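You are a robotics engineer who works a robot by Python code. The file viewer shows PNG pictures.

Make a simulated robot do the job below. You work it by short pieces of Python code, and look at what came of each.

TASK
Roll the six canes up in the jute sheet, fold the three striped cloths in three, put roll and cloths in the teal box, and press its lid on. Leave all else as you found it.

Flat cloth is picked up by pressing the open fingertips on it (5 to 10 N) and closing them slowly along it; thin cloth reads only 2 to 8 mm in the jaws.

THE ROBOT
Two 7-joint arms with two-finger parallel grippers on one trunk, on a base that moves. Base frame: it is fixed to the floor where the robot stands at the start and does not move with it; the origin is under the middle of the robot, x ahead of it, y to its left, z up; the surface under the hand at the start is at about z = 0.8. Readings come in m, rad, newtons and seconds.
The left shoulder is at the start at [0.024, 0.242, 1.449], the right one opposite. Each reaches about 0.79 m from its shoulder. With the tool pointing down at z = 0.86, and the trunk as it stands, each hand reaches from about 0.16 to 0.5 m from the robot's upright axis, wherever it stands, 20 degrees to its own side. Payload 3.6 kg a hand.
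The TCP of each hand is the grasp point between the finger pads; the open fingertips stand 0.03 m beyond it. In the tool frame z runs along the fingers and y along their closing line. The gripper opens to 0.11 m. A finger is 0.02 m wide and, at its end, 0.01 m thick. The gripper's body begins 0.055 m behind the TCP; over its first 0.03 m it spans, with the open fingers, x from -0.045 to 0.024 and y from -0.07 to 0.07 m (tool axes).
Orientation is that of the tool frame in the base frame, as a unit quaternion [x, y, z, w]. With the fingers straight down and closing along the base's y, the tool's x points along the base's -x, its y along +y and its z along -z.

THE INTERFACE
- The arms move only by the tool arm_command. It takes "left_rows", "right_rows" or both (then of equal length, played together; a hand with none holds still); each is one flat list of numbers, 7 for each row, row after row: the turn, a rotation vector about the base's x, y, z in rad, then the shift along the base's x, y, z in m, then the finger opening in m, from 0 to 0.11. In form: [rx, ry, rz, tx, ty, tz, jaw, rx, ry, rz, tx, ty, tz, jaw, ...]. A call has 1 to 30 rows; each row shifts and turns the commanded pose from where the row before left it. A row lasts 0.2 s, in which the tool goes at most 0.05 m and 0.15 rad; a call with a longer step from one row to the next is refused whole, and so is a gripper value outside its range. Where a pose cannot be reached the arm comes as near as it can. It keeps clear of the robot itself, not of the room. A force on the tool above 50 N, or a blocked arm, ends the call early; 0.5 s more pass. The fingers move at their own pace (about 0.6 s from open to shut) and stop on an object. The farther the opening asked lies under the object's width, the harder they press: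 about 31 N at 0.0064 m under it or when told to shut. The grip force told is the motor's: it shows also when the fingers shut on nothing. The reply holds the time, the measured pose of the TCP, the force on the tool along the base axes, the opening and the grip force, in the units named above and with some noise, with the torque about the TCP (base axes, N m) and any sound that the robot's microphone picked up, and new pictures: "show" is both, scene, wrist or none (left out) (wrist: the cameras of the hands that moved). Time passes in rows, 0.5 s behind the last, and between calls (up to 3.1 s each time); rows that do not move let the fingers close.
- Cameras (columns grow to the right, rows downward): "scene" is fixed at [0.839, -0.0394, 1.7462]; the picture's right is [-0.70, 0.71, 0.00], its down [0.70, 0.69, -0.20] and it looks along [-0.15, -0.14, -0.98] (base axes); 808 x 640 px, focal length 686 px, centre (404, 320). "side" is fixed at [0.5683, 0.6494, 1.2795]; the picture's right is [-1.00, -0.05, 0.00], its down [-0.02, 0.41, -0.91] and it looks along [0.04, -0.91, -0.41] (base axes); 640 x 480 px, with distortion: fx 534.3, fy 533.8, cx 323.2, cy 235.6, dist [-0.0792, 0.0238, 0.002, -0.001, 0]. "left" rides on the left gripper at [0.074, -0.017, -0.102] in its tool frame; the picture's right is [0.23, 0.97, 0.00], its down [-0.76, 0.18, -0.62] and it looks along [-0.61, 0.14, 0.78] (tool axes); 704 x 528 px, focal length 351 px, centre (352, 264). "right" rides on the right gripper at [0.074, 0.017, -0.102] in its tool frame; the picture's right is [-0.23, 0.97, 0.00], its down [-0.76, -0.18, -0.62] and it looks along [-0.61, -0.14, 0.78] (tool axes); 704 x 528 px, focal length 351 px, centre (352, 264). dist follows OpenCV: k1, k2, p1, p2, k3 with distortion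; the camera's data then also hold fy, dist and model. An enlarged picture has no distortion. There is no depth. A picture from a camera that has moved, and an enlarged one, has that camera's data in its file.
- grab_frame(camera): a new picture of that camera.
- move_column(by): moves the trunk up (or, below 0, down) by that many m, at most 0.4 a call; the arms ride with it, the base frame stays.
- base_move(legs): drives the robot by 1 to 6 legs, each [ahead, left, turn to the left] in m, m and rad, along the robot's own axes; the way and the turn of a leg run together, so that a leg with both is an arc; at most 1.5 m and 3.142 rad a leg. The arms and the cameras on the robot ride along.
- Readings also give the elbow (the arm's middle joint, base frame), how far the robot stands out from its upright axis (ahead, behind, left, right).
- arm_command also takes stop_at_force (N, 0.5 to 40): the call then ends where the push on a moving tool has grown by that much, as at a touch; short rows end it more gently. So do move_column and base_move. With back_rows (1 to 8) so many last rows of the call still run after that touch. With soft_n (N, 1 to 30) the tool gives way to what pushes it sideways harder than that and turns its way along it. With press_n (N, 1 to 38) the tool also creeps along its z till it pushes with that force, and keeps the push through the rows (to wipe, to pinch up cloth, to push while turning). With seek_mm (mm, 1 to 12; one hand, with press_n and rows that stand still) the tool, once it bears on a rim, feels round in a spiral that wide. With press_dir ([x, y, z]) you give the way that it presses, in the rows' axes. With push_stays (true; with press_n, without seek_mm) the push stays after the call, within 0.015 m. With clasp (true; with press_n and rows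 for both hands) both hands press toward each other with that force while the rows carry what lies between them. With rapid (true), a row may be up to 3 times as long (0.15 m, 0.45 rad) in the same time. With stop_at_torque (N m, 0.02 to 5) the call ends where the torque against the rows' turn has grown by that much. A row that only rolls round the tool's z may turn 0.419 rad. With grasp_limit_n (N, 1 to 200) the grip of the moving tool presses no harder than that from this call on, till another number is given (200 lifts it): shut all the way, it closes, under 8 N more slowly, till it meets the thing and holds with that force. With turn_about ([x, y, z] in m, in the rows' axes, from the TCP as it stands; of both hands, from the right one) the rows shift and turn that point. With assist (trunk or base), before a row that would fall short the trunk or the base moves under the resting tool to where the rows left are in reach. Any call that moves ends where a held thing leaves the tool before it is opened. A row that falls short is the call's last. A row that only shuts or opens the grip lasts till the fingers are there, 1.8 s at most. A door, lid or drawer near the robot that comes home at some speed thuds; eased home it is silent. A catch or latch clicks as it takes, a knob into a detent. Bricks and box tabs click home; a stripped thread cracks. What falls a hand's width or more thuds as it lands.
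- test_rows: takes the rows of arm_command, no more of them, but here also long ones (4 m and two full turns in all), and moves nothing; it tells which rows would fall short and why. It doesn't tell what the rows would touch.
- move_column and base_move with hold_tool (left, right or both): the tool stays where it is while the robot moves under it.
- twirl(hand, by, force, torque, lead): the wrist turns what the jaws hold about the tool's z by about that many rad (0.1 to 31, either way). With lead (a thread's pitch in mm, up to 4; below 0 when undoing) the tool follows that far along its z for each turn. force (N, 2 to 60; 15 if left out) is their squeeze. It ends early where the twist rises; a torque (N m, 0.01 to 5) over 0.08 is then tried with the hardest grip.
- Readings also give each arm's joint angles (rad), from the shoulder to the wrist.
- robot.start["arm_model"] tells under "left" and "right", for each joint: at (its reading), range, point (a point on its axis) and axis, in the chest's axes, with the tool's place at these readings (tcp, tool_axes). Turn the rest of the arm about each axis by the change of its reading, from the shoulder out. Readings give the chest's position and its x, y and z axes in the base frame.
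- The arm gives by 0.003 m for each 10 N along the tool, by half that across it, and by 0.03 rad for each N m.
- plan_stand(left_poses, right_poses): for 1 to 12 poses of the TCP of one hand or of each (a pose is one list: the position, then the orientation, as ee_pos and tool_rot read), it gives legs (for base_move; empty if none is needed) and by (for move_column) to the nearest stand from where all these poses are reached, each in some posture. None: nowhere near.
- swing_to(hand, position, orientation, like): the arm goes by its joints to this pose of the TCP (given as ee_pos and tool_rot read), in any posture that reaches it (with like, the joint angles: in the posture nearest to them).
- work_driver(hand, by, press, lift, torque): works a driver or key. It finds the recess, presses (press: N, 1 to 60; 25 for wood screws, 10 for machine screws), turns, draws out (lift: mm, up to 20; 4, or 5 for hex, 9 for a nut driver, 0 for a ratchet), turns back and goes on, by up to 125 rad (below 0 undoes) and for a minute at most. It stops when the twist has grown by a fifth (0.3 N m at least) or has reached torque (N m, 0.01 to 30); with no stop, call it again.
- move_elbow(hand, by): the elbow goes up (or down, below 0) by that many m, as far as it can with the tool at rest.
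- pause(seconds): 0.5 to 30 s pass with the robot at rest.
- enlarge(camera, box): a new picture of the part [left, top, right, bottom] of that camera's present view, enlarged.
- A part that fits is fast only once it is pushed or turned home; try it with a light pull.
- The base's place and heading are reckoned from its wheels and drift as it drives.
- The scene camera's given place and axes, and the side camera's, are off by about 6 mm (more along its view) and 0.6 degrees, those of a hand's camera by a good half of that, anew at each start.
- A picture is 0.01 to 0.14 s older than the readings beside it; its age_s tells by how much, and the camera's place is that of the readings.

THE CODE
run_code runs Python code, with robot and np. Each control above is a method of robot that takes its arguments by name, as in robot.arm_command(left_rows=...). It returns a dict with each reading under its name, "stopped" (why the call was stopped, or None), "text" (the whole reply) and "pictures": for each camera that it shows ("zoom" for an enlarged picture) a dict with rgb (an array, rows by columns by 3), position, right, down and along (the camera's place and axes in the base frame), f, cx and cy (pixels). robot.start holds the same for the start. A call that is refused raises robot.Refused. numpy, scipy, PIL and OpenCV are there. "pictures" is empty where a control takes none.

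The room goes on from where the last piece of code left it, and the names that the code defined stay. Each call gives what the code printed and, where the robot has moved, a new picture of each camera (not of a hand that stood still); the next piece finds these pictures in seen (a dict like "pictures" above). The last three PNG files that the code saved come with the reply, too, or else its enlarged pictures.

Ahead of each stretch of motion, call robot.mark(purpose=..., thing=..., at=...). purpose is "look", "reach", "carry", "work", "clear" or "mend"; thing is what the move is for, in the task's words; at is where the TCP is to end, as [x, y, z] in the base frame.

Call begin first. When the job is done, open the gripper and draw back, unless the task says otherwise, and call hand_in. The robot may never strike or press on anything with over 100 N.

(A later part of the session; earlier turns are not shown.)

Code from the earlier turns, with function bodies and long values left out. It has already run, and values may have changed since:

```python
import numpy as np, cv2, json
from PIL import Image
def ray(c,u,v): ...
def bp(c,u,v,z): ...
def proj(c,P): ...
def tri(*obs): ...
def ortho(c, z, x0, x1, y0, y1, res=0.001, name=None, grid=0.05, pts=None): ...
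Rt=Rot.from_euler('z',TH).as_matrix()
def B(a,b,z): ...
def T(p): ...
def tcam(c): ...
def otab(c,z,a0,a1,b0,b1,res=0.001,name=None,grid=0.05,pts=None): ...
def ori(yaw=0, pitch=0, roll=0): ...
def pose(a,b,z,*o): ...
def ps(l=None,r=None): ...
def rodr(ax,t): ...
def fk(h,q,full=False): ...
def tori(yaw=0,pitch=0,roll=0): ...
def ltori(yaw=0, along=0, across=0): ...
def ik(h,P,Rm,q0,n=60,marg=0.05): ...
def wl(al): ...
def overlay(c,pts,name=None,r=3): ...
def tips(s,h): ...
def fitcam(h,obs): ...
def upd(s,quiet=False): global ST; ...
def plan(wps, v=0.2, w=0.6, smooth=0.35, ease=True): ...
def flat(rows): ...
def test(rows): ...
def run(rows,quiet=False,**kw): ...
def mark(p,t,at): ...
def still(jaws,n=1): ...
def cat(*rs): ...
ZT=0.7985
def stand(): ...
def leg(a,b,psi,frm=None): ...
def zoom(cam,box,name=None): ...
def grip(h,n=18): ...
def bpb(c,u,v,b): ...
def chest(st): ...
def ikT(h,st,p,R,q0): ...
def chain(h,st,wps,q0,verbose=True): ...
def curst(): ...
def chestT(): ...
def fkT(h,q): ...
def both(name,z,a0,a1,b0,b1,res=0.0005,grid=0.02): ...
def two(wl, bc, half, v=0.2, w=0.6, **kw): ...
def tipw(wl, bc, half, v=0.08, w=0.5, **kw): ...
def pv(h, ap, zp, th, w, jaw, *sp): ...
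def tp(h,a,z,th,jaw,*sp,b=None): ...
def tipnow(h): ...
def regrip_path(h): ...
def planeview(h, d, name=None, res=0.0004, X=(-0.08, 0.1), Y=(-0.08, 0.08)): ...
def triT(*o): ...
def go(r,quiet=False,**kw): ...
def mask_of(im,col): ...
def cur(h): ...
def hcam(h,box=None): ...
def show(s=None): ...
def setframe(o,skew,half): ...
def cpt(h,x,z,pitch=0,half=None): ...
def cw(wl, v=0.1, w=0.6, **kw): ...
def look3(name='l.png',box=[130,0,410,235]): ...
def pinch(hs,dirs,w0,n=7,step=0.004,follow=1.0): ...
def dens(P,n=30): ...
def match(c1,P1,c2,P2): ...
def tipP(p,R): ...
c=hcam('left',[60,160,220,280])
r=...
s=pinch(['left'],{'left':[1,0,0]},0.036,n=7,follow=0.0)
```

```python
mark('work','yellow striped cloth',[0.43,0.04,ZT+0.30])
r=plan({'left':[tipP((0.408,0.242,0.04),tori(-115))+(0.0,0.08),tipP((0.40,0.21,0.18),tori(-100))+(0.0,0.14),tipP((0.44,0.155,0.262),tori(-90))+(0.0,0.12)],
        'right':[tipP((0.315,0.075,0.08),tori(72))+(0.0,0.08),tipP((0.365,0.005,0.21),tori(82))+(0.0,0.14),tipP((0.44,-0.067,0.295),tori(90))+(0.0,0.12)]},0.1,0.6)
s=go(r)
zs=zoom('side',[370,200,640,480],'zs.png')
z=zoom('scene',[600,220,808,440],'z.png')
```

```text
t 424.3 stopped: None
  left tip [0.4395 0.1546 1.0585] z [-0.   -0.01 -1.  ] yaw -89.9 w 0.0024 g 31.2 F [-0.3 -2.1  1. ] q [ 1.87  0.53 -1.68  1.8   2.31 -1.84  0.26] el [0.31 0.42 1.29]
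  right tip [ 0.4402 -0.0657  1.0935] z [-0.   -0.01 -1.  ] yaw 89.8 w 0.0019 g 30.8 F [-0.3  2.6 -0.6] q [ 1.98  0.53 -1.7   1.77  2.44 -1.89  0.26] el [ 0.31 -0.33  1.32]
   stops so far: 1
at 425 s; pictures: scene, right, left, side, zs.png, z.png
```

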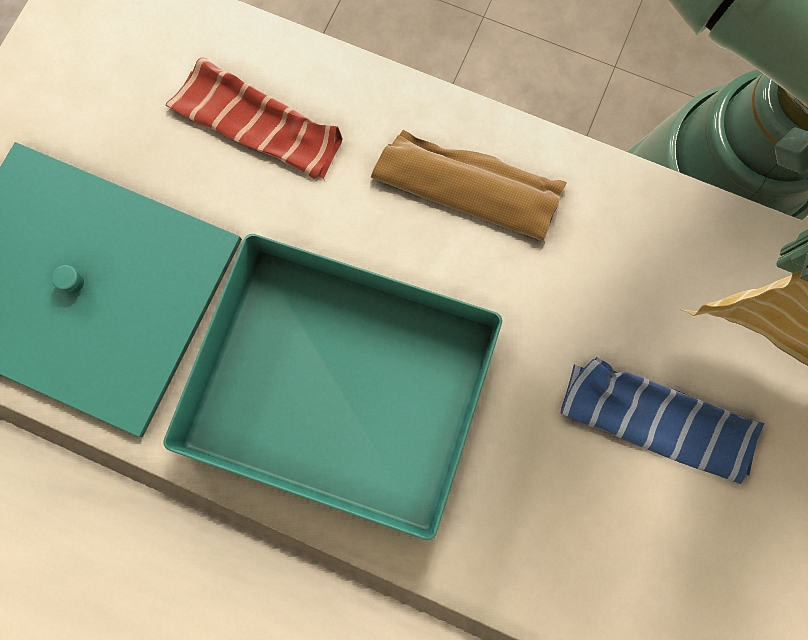

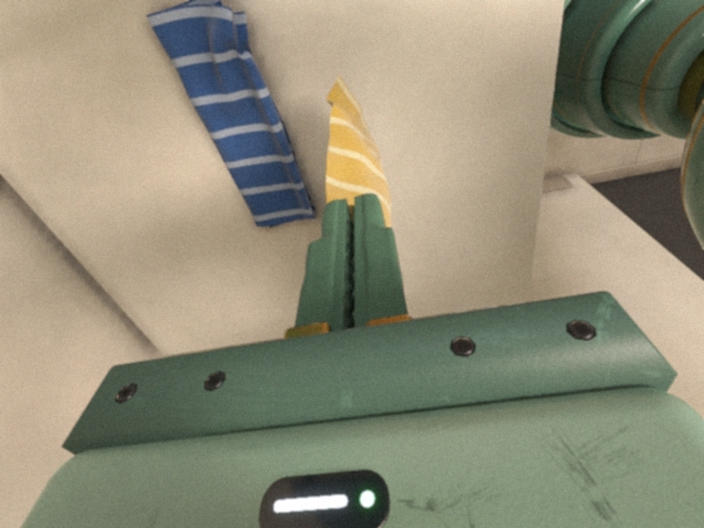

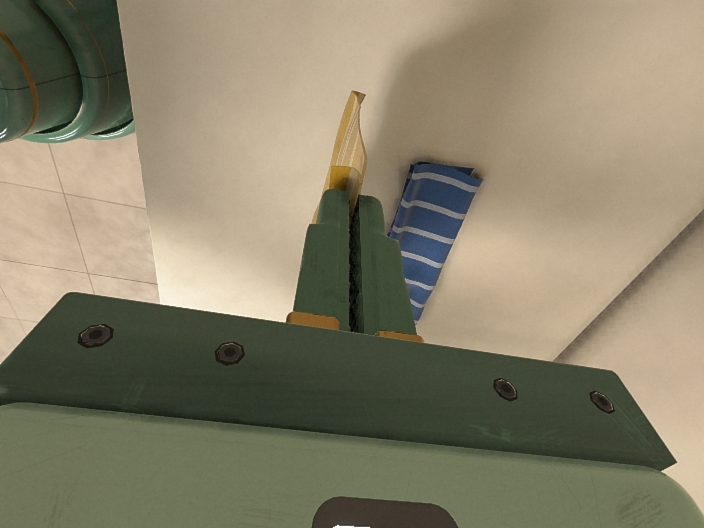

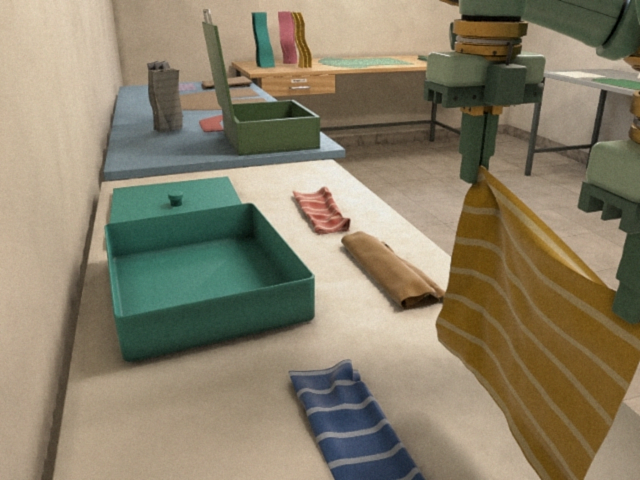

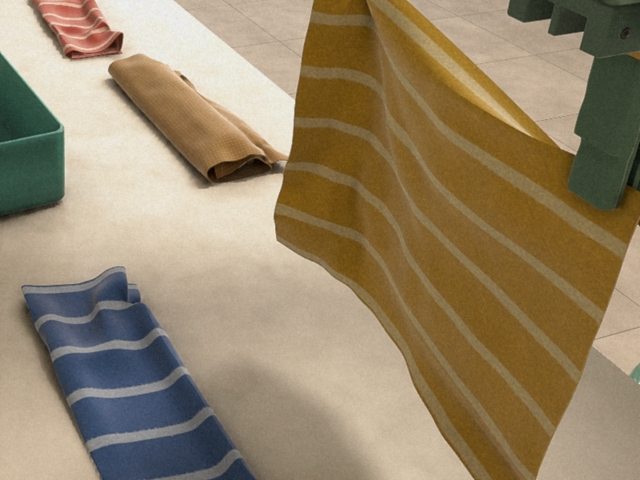

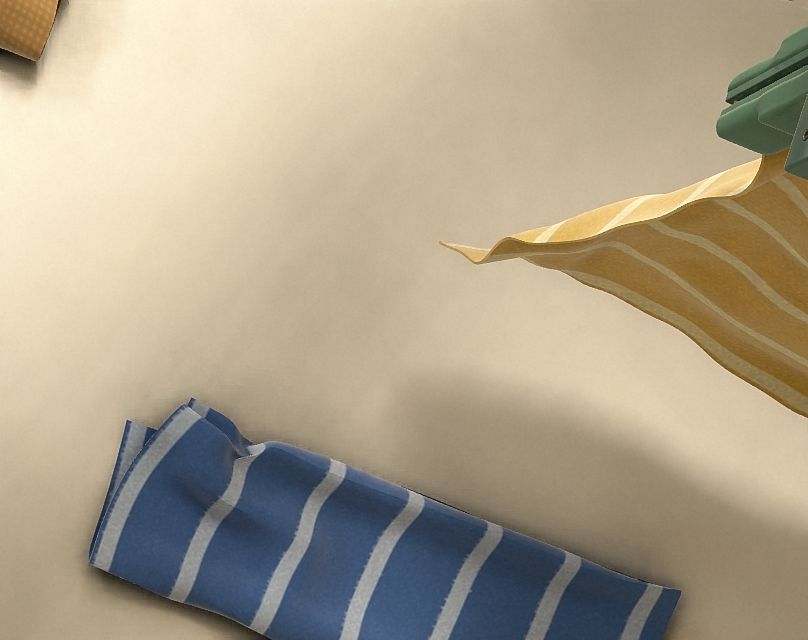

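```python
print(triT((z,440,241),(zs,276,238)))
cl=hcam('left'); cr=hcam('right')
print(triT((cr,337,79),(zs,276,238)), triT((cr,337,79),(z,440,241)))
sdp=robot.grab_frame(camera='side')['pictures']['side']
def onA(c,u,v,a):
    o,d=ray(tcam(c),u,v); return (o+d*(a-o[0])/d[0]).round(4)
for uv in [(355,292),(403,352),(440,420),(478,479)]: print(onA(zs,*uv,0.44))
print(onA(z,807,415,0.44),onA(z,690,338,0.44))
```

```text
(array([ 0.4385, -0.0877,  0.8733]), [0.0014, 0.0014])
(array([ 0.4483, -0.0825,  0.879 ]), [0.0041, 0.0041]) (array([ 0.4489, -0.0921,  0.9027]), [0.0035, 0.0035])
[0.44   0.0114 0.8971]
[0.44   0.0634 0.8908]
[0.44   0.1021 0.8729]
[0.44   0.1364 0.8627]
[0.44   0.097  0.8519] [0.44   0.0236 0.886 ]
at 428 s; pictures: none, as the robot has not moved
```

```python
zs2=zoom('side',[420,150,540,240],'zs.png')
p=cur('right')[0]+[0,0,-0.03]
print(proj(zs2,B(p)) if False else '')
print(proj(zs2,Rt@p),proj(z,Rt@p))
zs3=zoom('side',[400,150,640,480],'zs3.png')
```

```text
[268.82004677 188.56694502] [754.12701144 125.95013437]
at 428 s; pictures: zs.png, zs3.png
```

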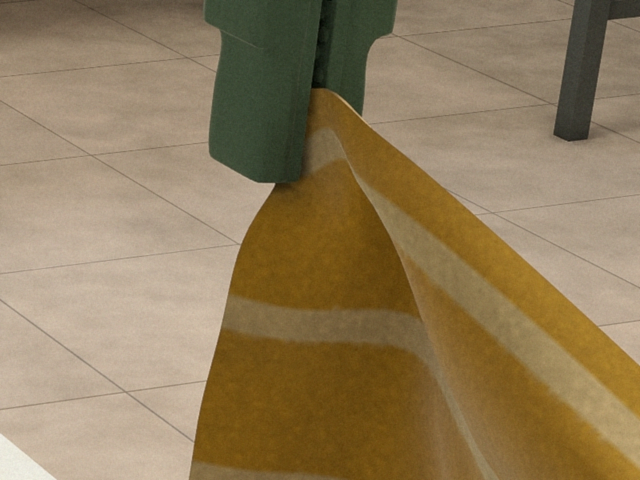

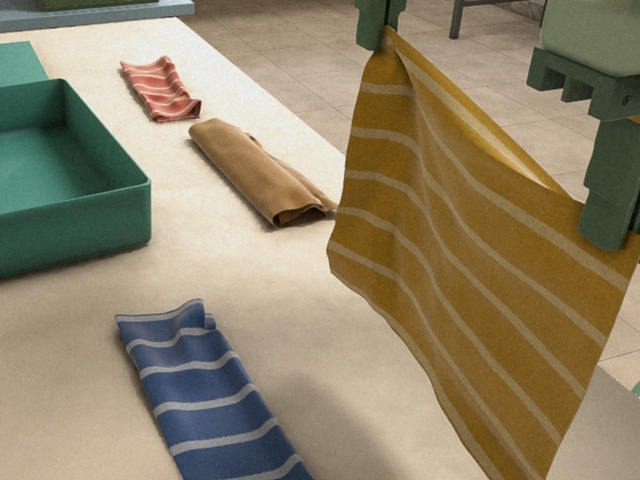

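```python
match(z,[(560,270),(620,303),(690,338),(730,373),(807,415)],zs,[(276,238),(320,262),(355,292),(403,352),(415,390),(440,420),(478,479)])
print(triT((z,722,116),(zs2,262,150)))
```

```text
(560, 270) [322. 264.] [ 0.4322 -0.037   0.883 ] 0.0
(620, 303) [333. 273.] [ 0.4406 -0.0127  0.8948] 0.0001
(690, 338) [350. 288.] [0.4475 0.0154 0.9055] 0.0001
(730, 373) [348. 286.] [0.4609 0.0289 0.9207] 0.0
(807, 415) [368. 309.] [0.4684 0.0594 0.929 ] 0.0001
(array([ 0.4392, -0.076 ,  1.0967]), [0.0034, 0.0034])
at 428 s; pictures: none, as the robot has not moved
```

```python
mark('work','yellow striped cloth',[0.38,0.044,ZT+0.15])
def lr(al,hl,ar,hr,j=0.0,v=0.1,bl=0.153,br=-0.066): return (tipP((al,bl,hl),tori(-90))+(j,v), tipP((ar,br,hr),tori(90))+(j,v))
def plr(L,**kw): return plan({'left':[x[0] for x in L],'right':[x[1] for x in L]},0.1,0.6,**kw)
r=plr([lr(0.505,0.245,0.505,0.278),lr(0.513,0.212,0.513,0.245,v=0.07),lr(0.492,0.195,0.492,0.228,v=0.08),lr(0.40,0.105,0.395,0.135,v=0.1)])
s=go(r)
zs=zoom('side',[370,260,640,480],'zs.png')
both('b0.png',ZT,0.24,0.58,-0.14,0.22,res=0.0006)
```

```text
t 431.5 stopped: None
  left tip [0.4    0.1533 0.9034] z [ 0.  0. -1.] yaw -90.1 w 0.0024 g 31.0 F [-0.4 -1.1  0.5] q [ 1.54  0.54 -1.77  1.9   1.85 -1.62  0.3 ] el [0.31 0.42 1.19]
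  right tip [ 0.3949 -0.0663  0.9339] z [-0.  0. -1.] yaw 90.2 w 0.0019 g 30.6 F [-0.   1.6 -0.2] q [ 1.63  0.58 -1.78  1.96  1.94 -1.64  0.32] el [ 0.31 -0.34  1.22]
   stops so far: 1
at 432 s; pictures: scene, right, left, side, zs.png, b0.png
```

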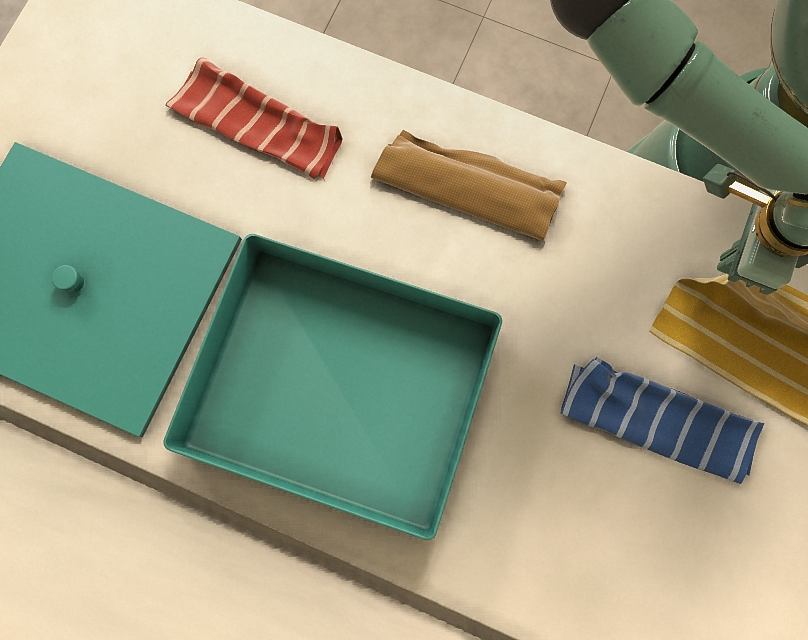

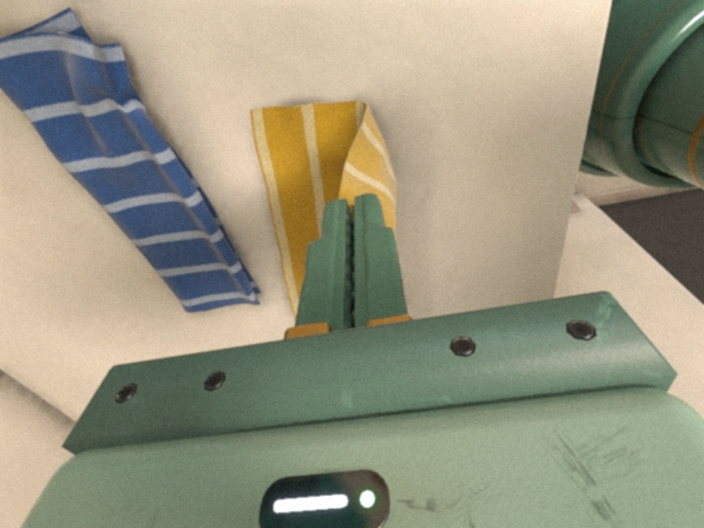

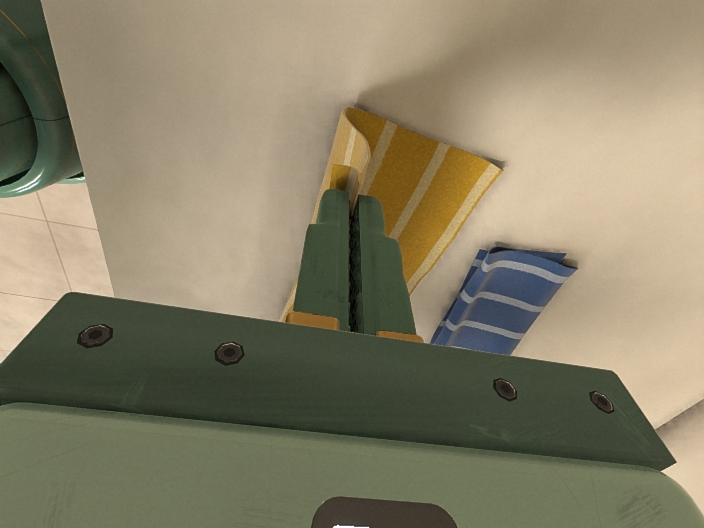

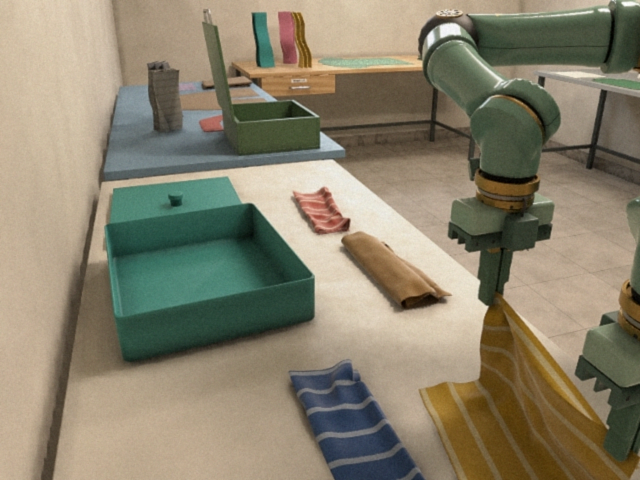

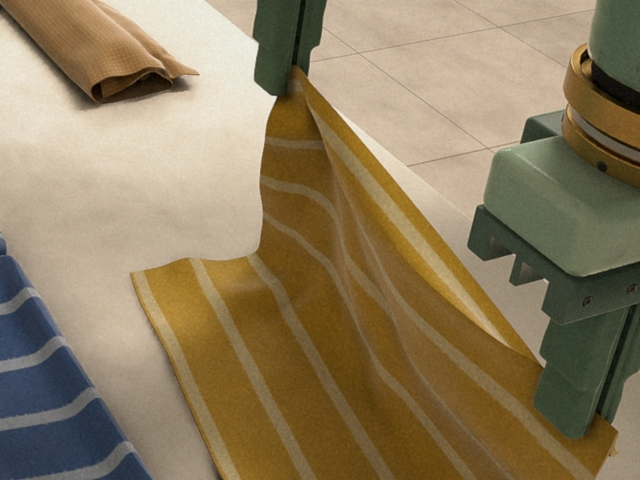

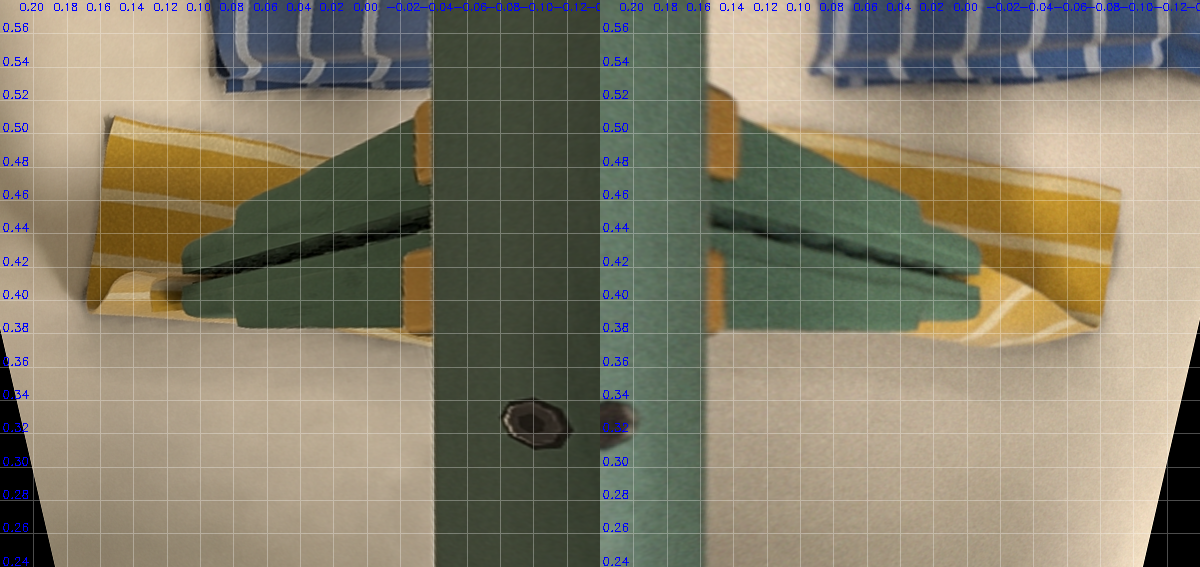

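```python
mark('work','yellow striped cloth',[0.27,0.065,ZT+0.045])
def lr2(pl,pr,yl,yr,j=0.0,v=0.1): return (tipP(pl,tori(yl))+(j,v), tipP(pr,tori(yr))+(j,v))
r=plr([lr2((0.34,0.164,0.055),(0.305,-0.052,0.078),-97,83),lr2((0.293,0.172,0.012),(0.243,-0.042,0.025),-100,80,v=0.07)])
print(test(r))
s=go(r)
zs=zoom('side',[370,260,640,480],'zs.png')
both('b0.png',ZT,0.2,0.54,-0.14,0.22,res=0.0006)
```

```text
every row is in reach
t 435.3 stopped: None
  left tip [0.2936 0.1718 0.8105] z [-0.  0. -1.] yaw -99.9 w 0.0024 g 30.9 F [ 0.1 -0.4  0.9] q [ 1.29  0.62 -1.91  2.12  1.44 -1.53  0.34] el [0.28 0.45 1.13]
  right tip [ 0.2429 -0.0426  0.8229] z [ 0.01 -0.   -1.  ] yaw 79.9 w 0.0019 g 30.9 F [-0.2  0.6 -0.1] q [ 1.34  0.47 -1.99  2.24  1.43 -1.61  1.  ] el [ 0.31 -0.31  1.13]
   stops so far: 1
at 435 s; pictures: scene, right, left, side, zs.png, b0.png
```

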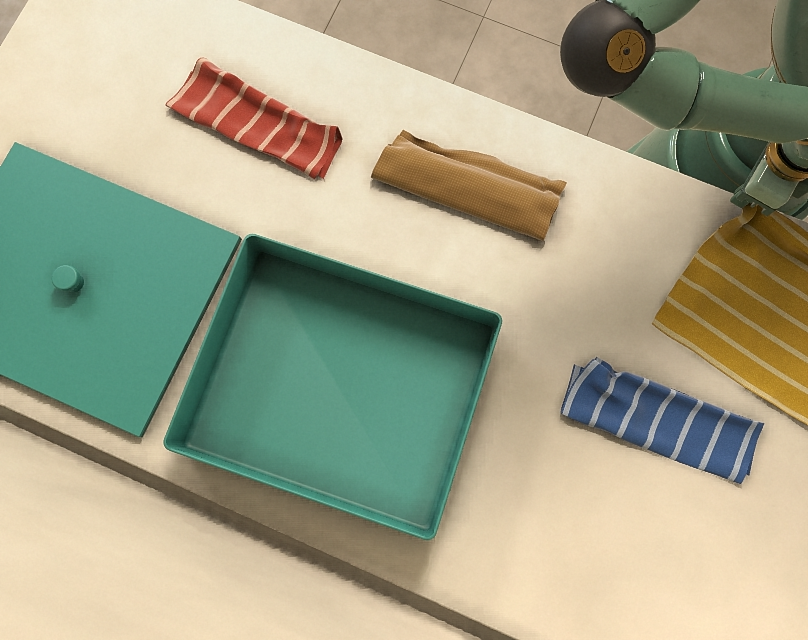

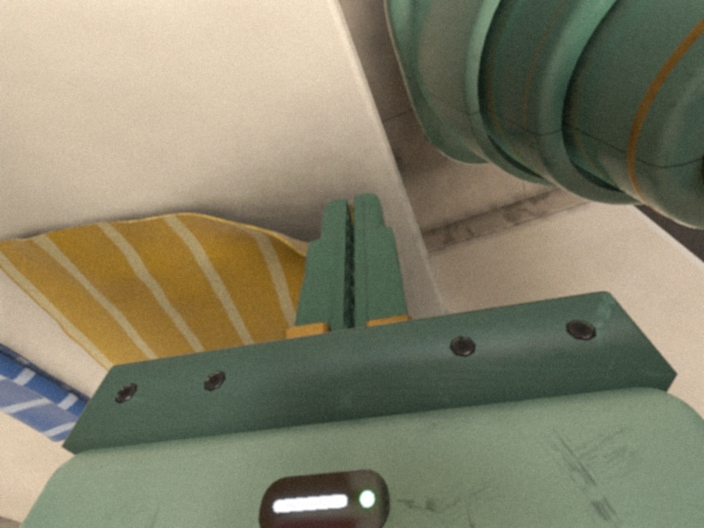

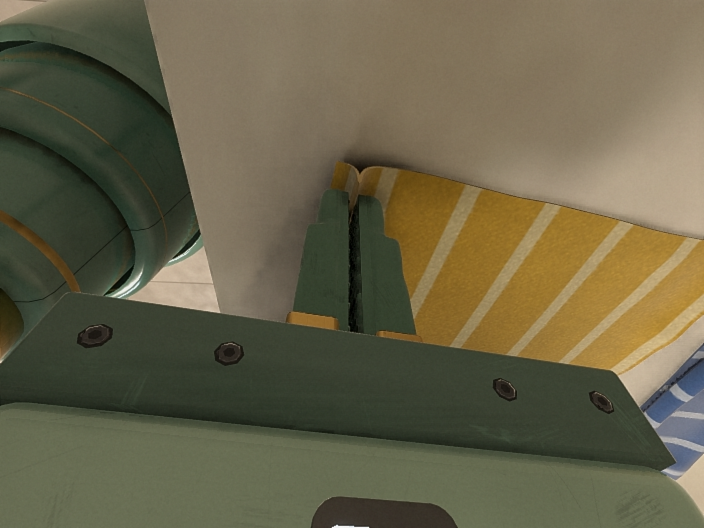

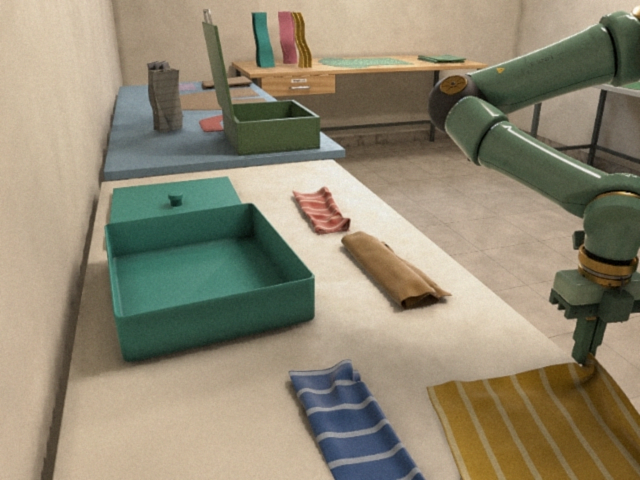

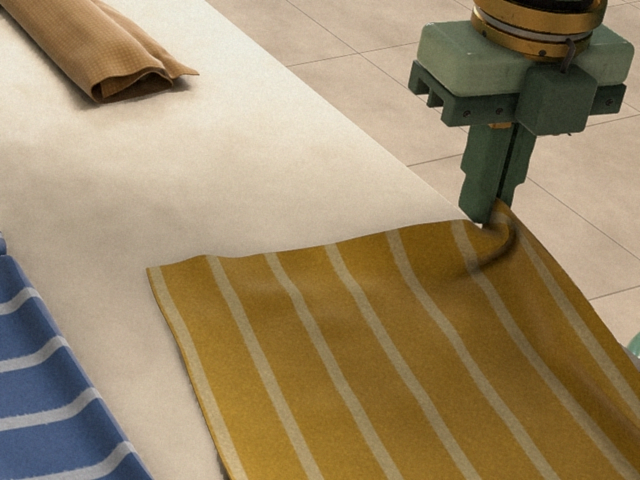

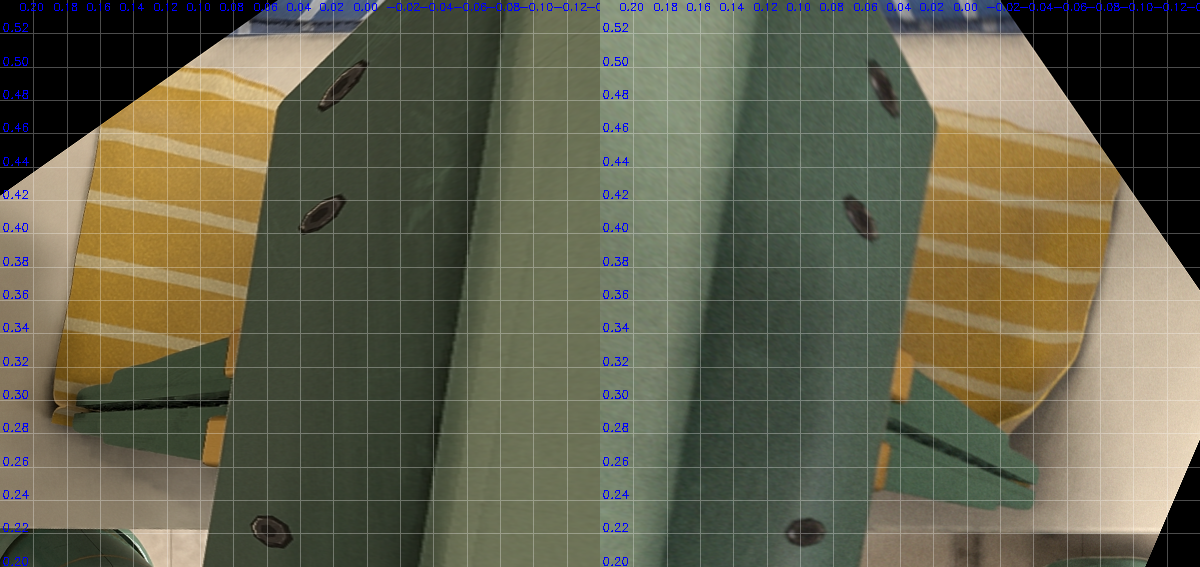

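```python
mark('reach','yellow striped cloth',[0.31,0.05,ZT+0.09])
r=plr([lr2((0.291,0.172,0.011),(0.240,-0.042,0.025),-100,80,j=0.03,v=0.05),lr2((0.288,0.168,0.04),(0.243,-0.042,0.052),-100,80,j=0.034,v=0.08),lr2((0.328,0.135,0.06),(0.298,-0.022,0.06),-101,79,j=0.034,v=0.1)])
s=go(r)
zs=zoom('side',[370,260,640,480],'zs.png')
both('b0.png',ZT,0.2,0.54,-0.14,0.22,res=0.0006)
```

```text
t 437.9 stopped: None
  left tip [0.3275 0.1346 0.8589] z [-0. -0. -1.] yaw -100.8 w 0.0344 g 0.1 F [-0.4 -0.6  0.8] q [ 1.42  0.51 -1.84  2.06  1.65 -1.6   0.34] el [0.31 0.42 1.16]
  right tip [ 0.2977 -0.0221  0.8577] z [-0.  0. -1.] yaw 78.9 w 0.0349 g 0.1 F [-0.5  0.6  0. ] q [ 1.45  0.44 -1.89  2.12  1.64 -1.59  0.87] el [ 0.32 -0.3   1.16]
   stops so far: 1
at 438 s; pictures: scene, right, left, side, zs.png, b0.png
```

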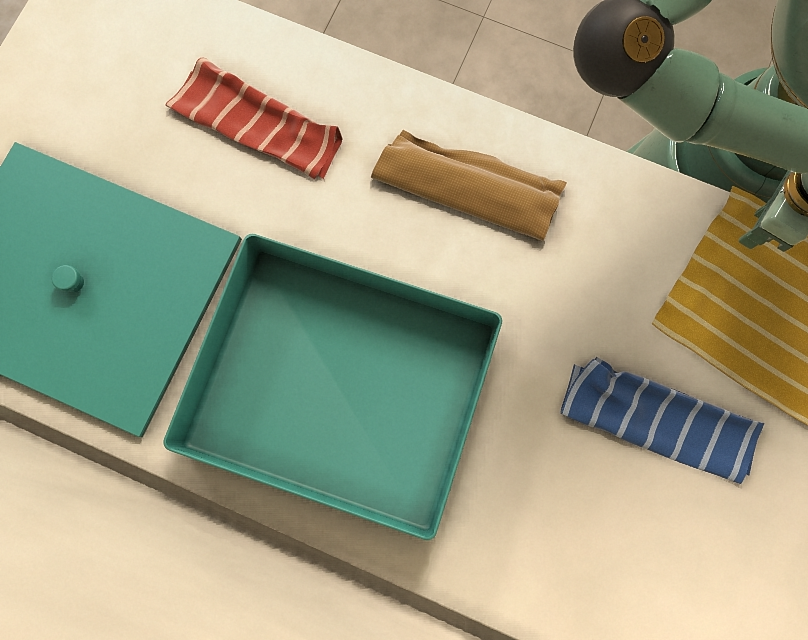

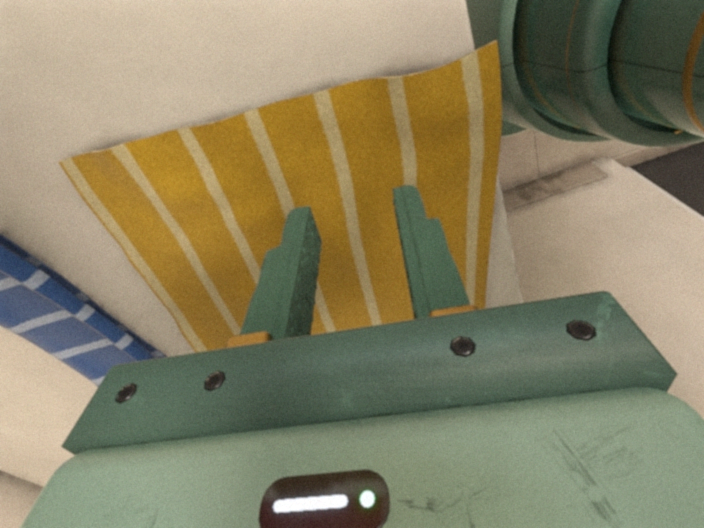

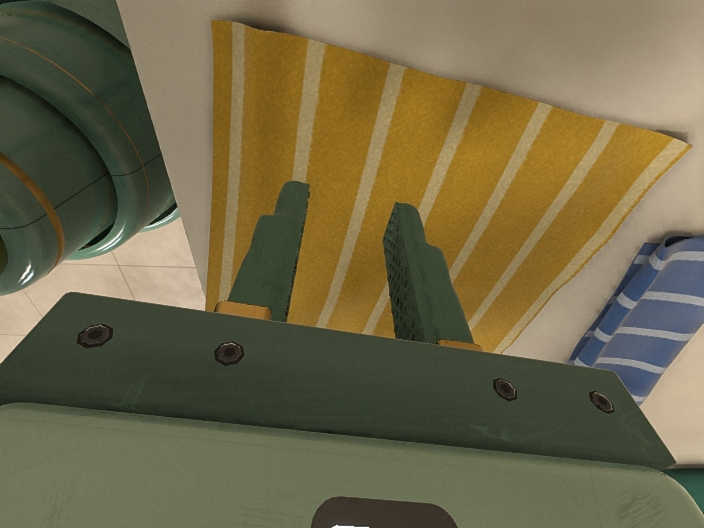

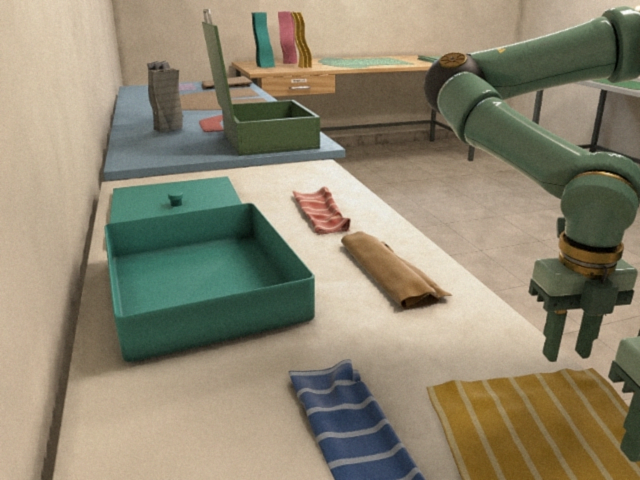

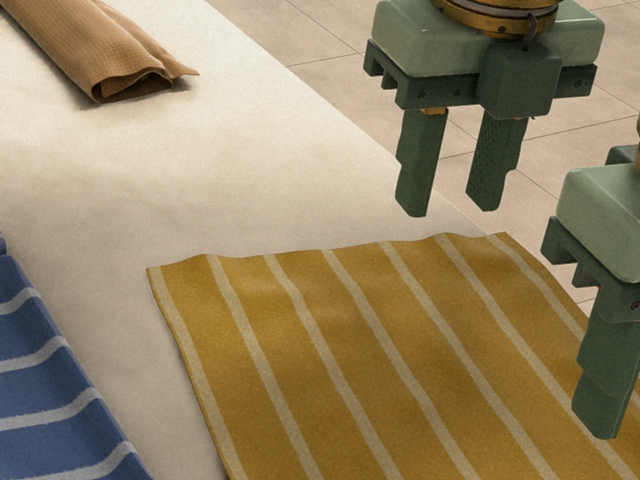

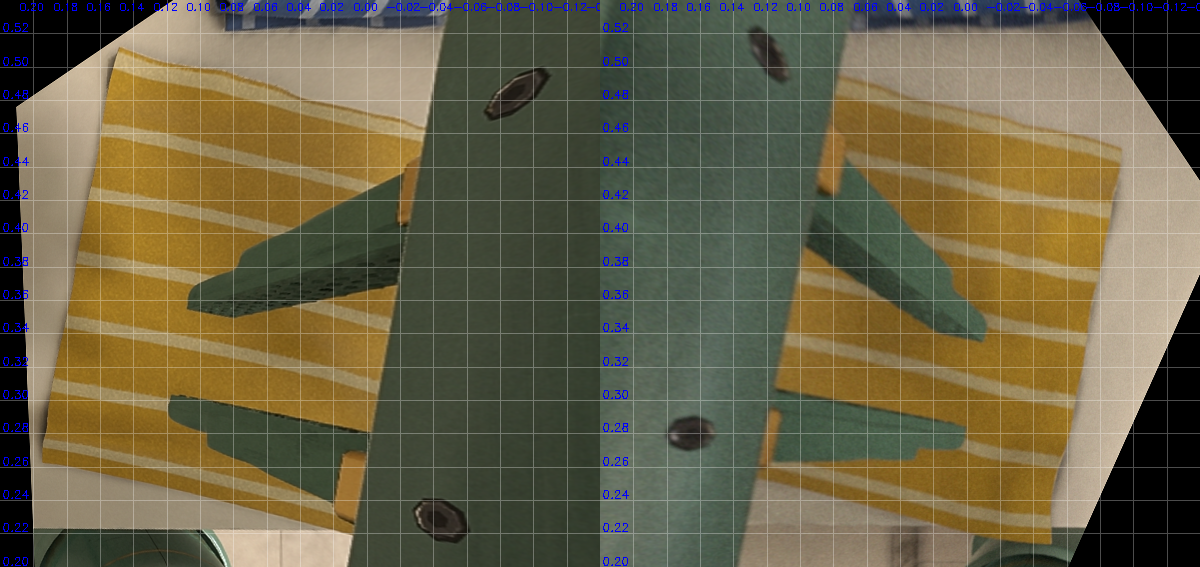

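```python
setframe((0.3195,0.058),-10.8,0.08)
mark('reach','yellow striped cloth',[0.3195,0.058,ZT+0.03])
r=cw([((0.001,-0.003),0.02,0,0.034,0.08),((0.001,-0.003),0.003,0,0.034,0.04)])
s=go(r,quiet=True)
s=run(still({'left':0.034,'right':0.034},4),press_n=7,quiet=True); print(T(s['left_wrist_force']),T(s['right_wrist_force']))
s=pinch(['left','right'],{'left':[1,0,0],'right':[1,0,0]},0.034,follow=0.0)
```

```text
[-0.24388638  0.2012944   7.1       ] [-1.16365531 -0.51566105  9.2       ]
t 448.2 stopped: None
  left tip [0.3355 0.1365 0.7986] z [ 0.  0. -1.] yaw -101.1 w 0.0032 g 3.2 F [ 0.2 -0.9  6.6] q [ 1.28  0.48 -1.87  1.91  1.5  -1.5   0.23] el [0.3  0.41 1.12]
  right tip [ 0.3016 -0.0198  0.7971] z [ 0.  0. -1.] yaw 79.6 w 0.0035 g 3.7 F [0.7 0.3 6.1] q [ 1.31  0.41 -1.93  1.98  1.48 -1.51  0.77] el [ 0.31 -0.29  1.12]
   stops so far: 1
at 448 s; pictures: scene, right, left, side
```

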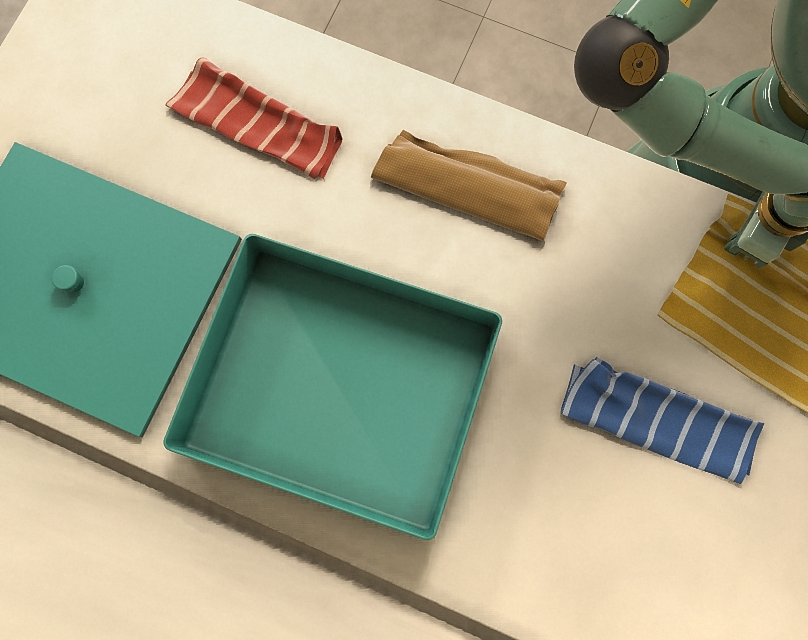

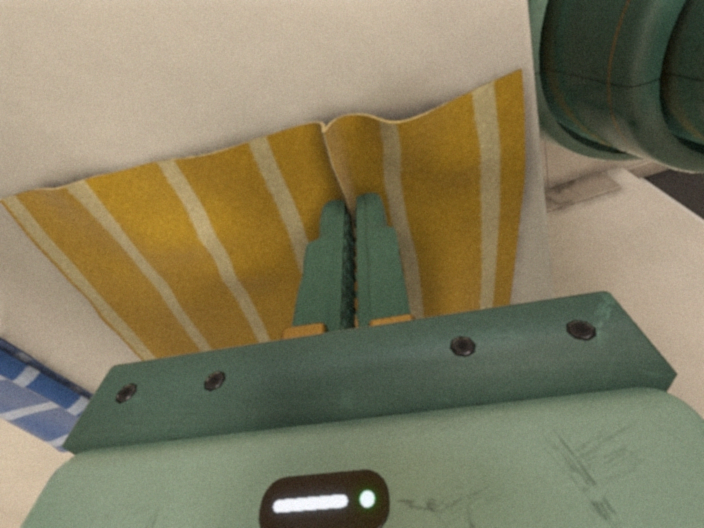

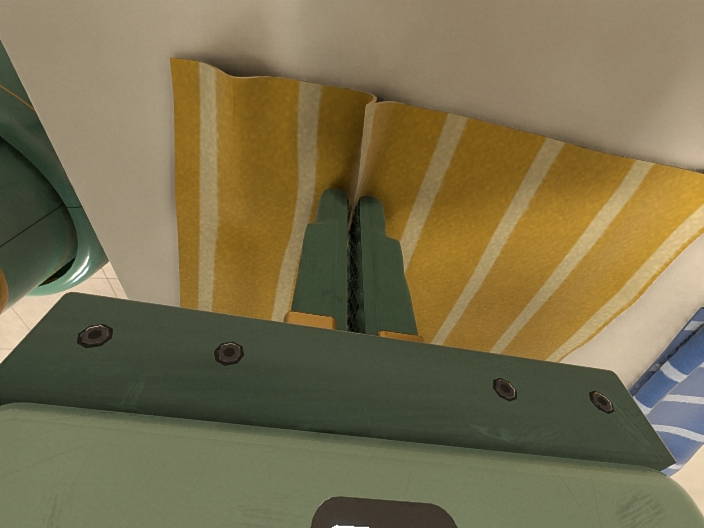

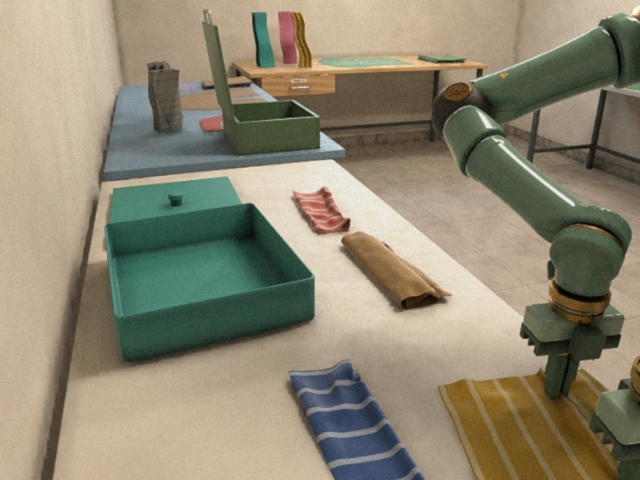

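```python
rr=np.array([[0,0,0,0,0,0,0.009],[0,0,0,0,0,0,0.0],[0,0,0,0,0,0,0.0]])
s=run({'left':rr,'right':rr.copy()},press_n=7)
assert min(s['left_finger_force'],s['right_finger_force'])>10 and min(s['left_width'],s['right_width'])>0.001
mark('work','yellow striped cloth',[0.34,0.05,ZT+0.21])
W={h:[cpt(h,0.0,0.02)+(0.0,0.06)] for h in ('left','right')}
setframe((0.335,0.05),0,0.08)
for h in W: W[h].append(cpt(h,0.006,0.18)+(0.0,0.14))
s=go(plan(W,0.1,0.6))
zs=zoom('side',[400,240,640,480],'zs.png')
```

```text
t 454.0 stopped: None
  left tip [0.3358 0.1366 0.7986] z [ 0. -0. -1.] yaw -101.0 w 0.0021 g 30.8 F [ 0.  -0.4  6.7] q [ 1.28  0.49 -1.86  1.91  1.5  -1.5   0.22] el [0.3  0.41 1.12]
  right tip [ 0.3016 -0.0197  0.7971] z [ 0.  0. -1.] yaw 79.6 w 0.0023 g 14.9 F [-0.6 -0.1  6.7] q [ 1.31  0.41 -1.93  1.98  1.47 -1.51  0.77] el [ 0.31 -0.29  1.12]
   stops so far: 1
t 456.5 stopped: None
  left tip [0.3409 0.1307 0.9754] z [-0.    0.01 -1.  ] yaw -90.5 w 0.0021 g 30.7 F [-0.3 -0.1  0.4] q [ 1.72  0.51 -1.77  2.14  2.03 -1.69  0.56] el [0.32 0.42 1.25]
  right tip [ 0.3414 -0.031   0.9758] z [-0. -0. -1.] yaw 89.8 w 0.0022 g 14.4 F [-0.4  0.6 -0.1] q [ 1.74  0.49 -1.76  2.13  2.04 -1.69  0.59] el [ 0.32 -0.32  1.25]
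   stops so far: 1
at 457 s; pictures: scene, right, left, side, zs.png
```

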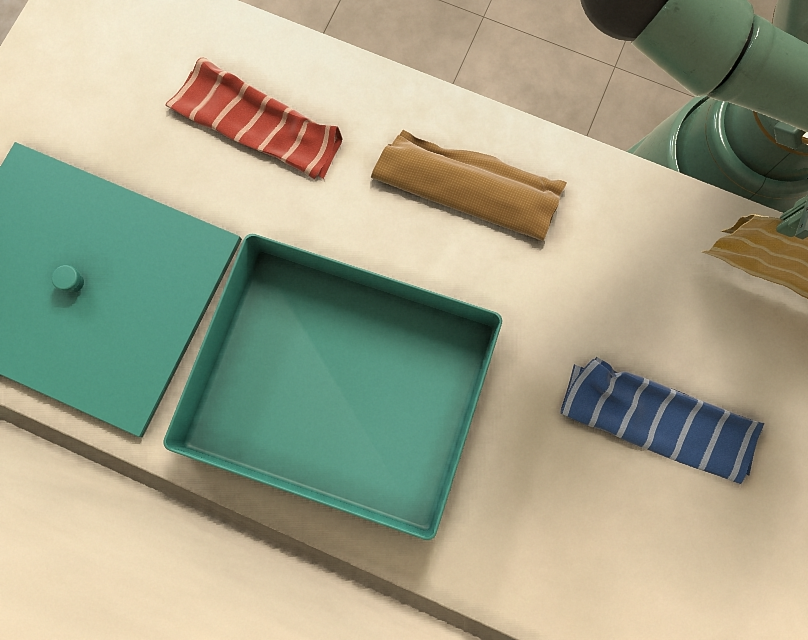

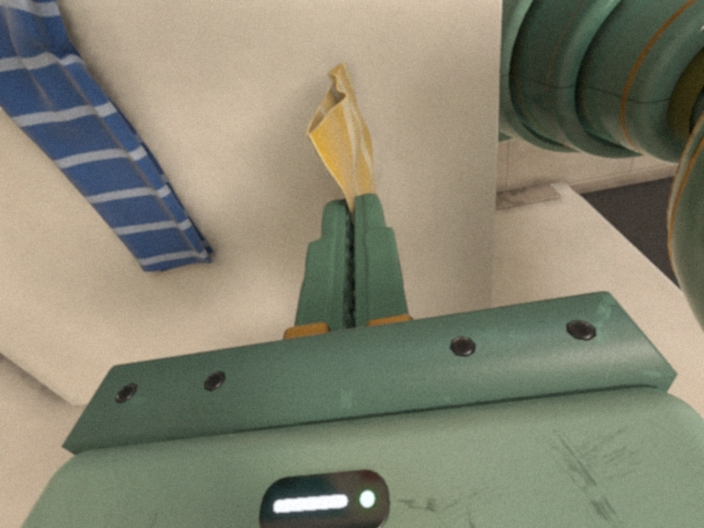

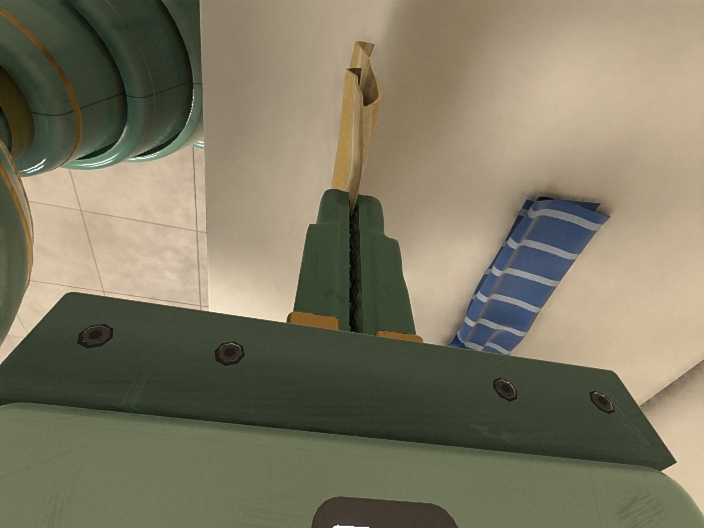

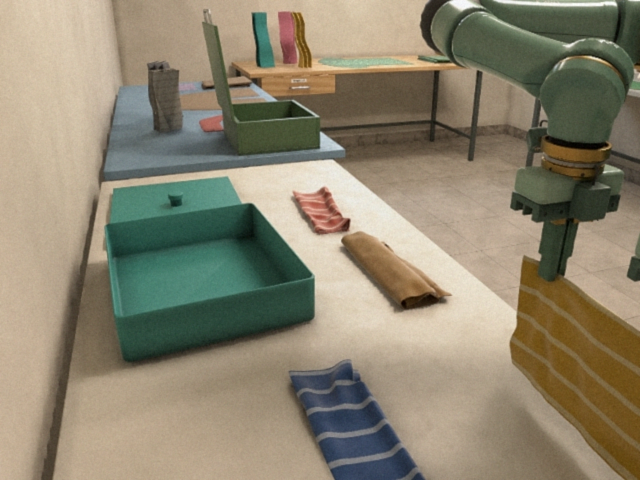

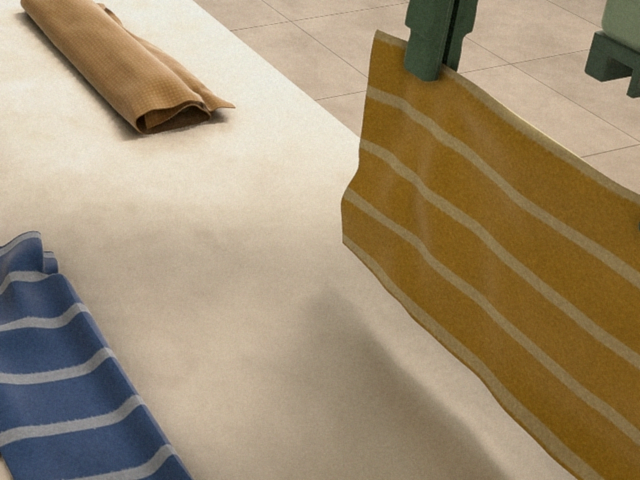

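```python
mark('work','yellow striped cloth',[0.443,0.05,ZT+0.112])
r=cw([(0.010,0.150,0,0.0,0.08),(0.030,0.138,0,0.0,0.07),(0.066,0.112,0,0.0,0.08),(0.106,0.080,0,0.0,0.08)])
s=go(r)
zs=zoom('side',[400,280,640,480],'zs.png')
both('b0.png',ZT,0.28,0.52,-0.12,0.22,res=0.0006)
```

```text
t 459.8 stopped: None
  left tip [0.4415 0.1295 0.8787] z [ 0.01 -0.   -1.  ] yaw -89.8 w 0.0021 g 31.2 F [-0.4  0.1  0.4] q [ 1.48  0.42 -1.75  1.66  1.82 -1.58  0.18] el [0.32 0.39 1.17]
  right tip [ 0.4414 -0.0301  0.8777] z [ 0.  0. -1.] yaw 89.8 w 0.0022 g 14.5 F [-0.2  0.8  0.2] q [ 1.49  0.4  -1.75  1.65  1.85 -1.59  0.19] el [ 0.33 -0.29  1.18]
   stops so far: 1
at 460 s; pictures: scene, right, left, side, zs.png, b0.png
```

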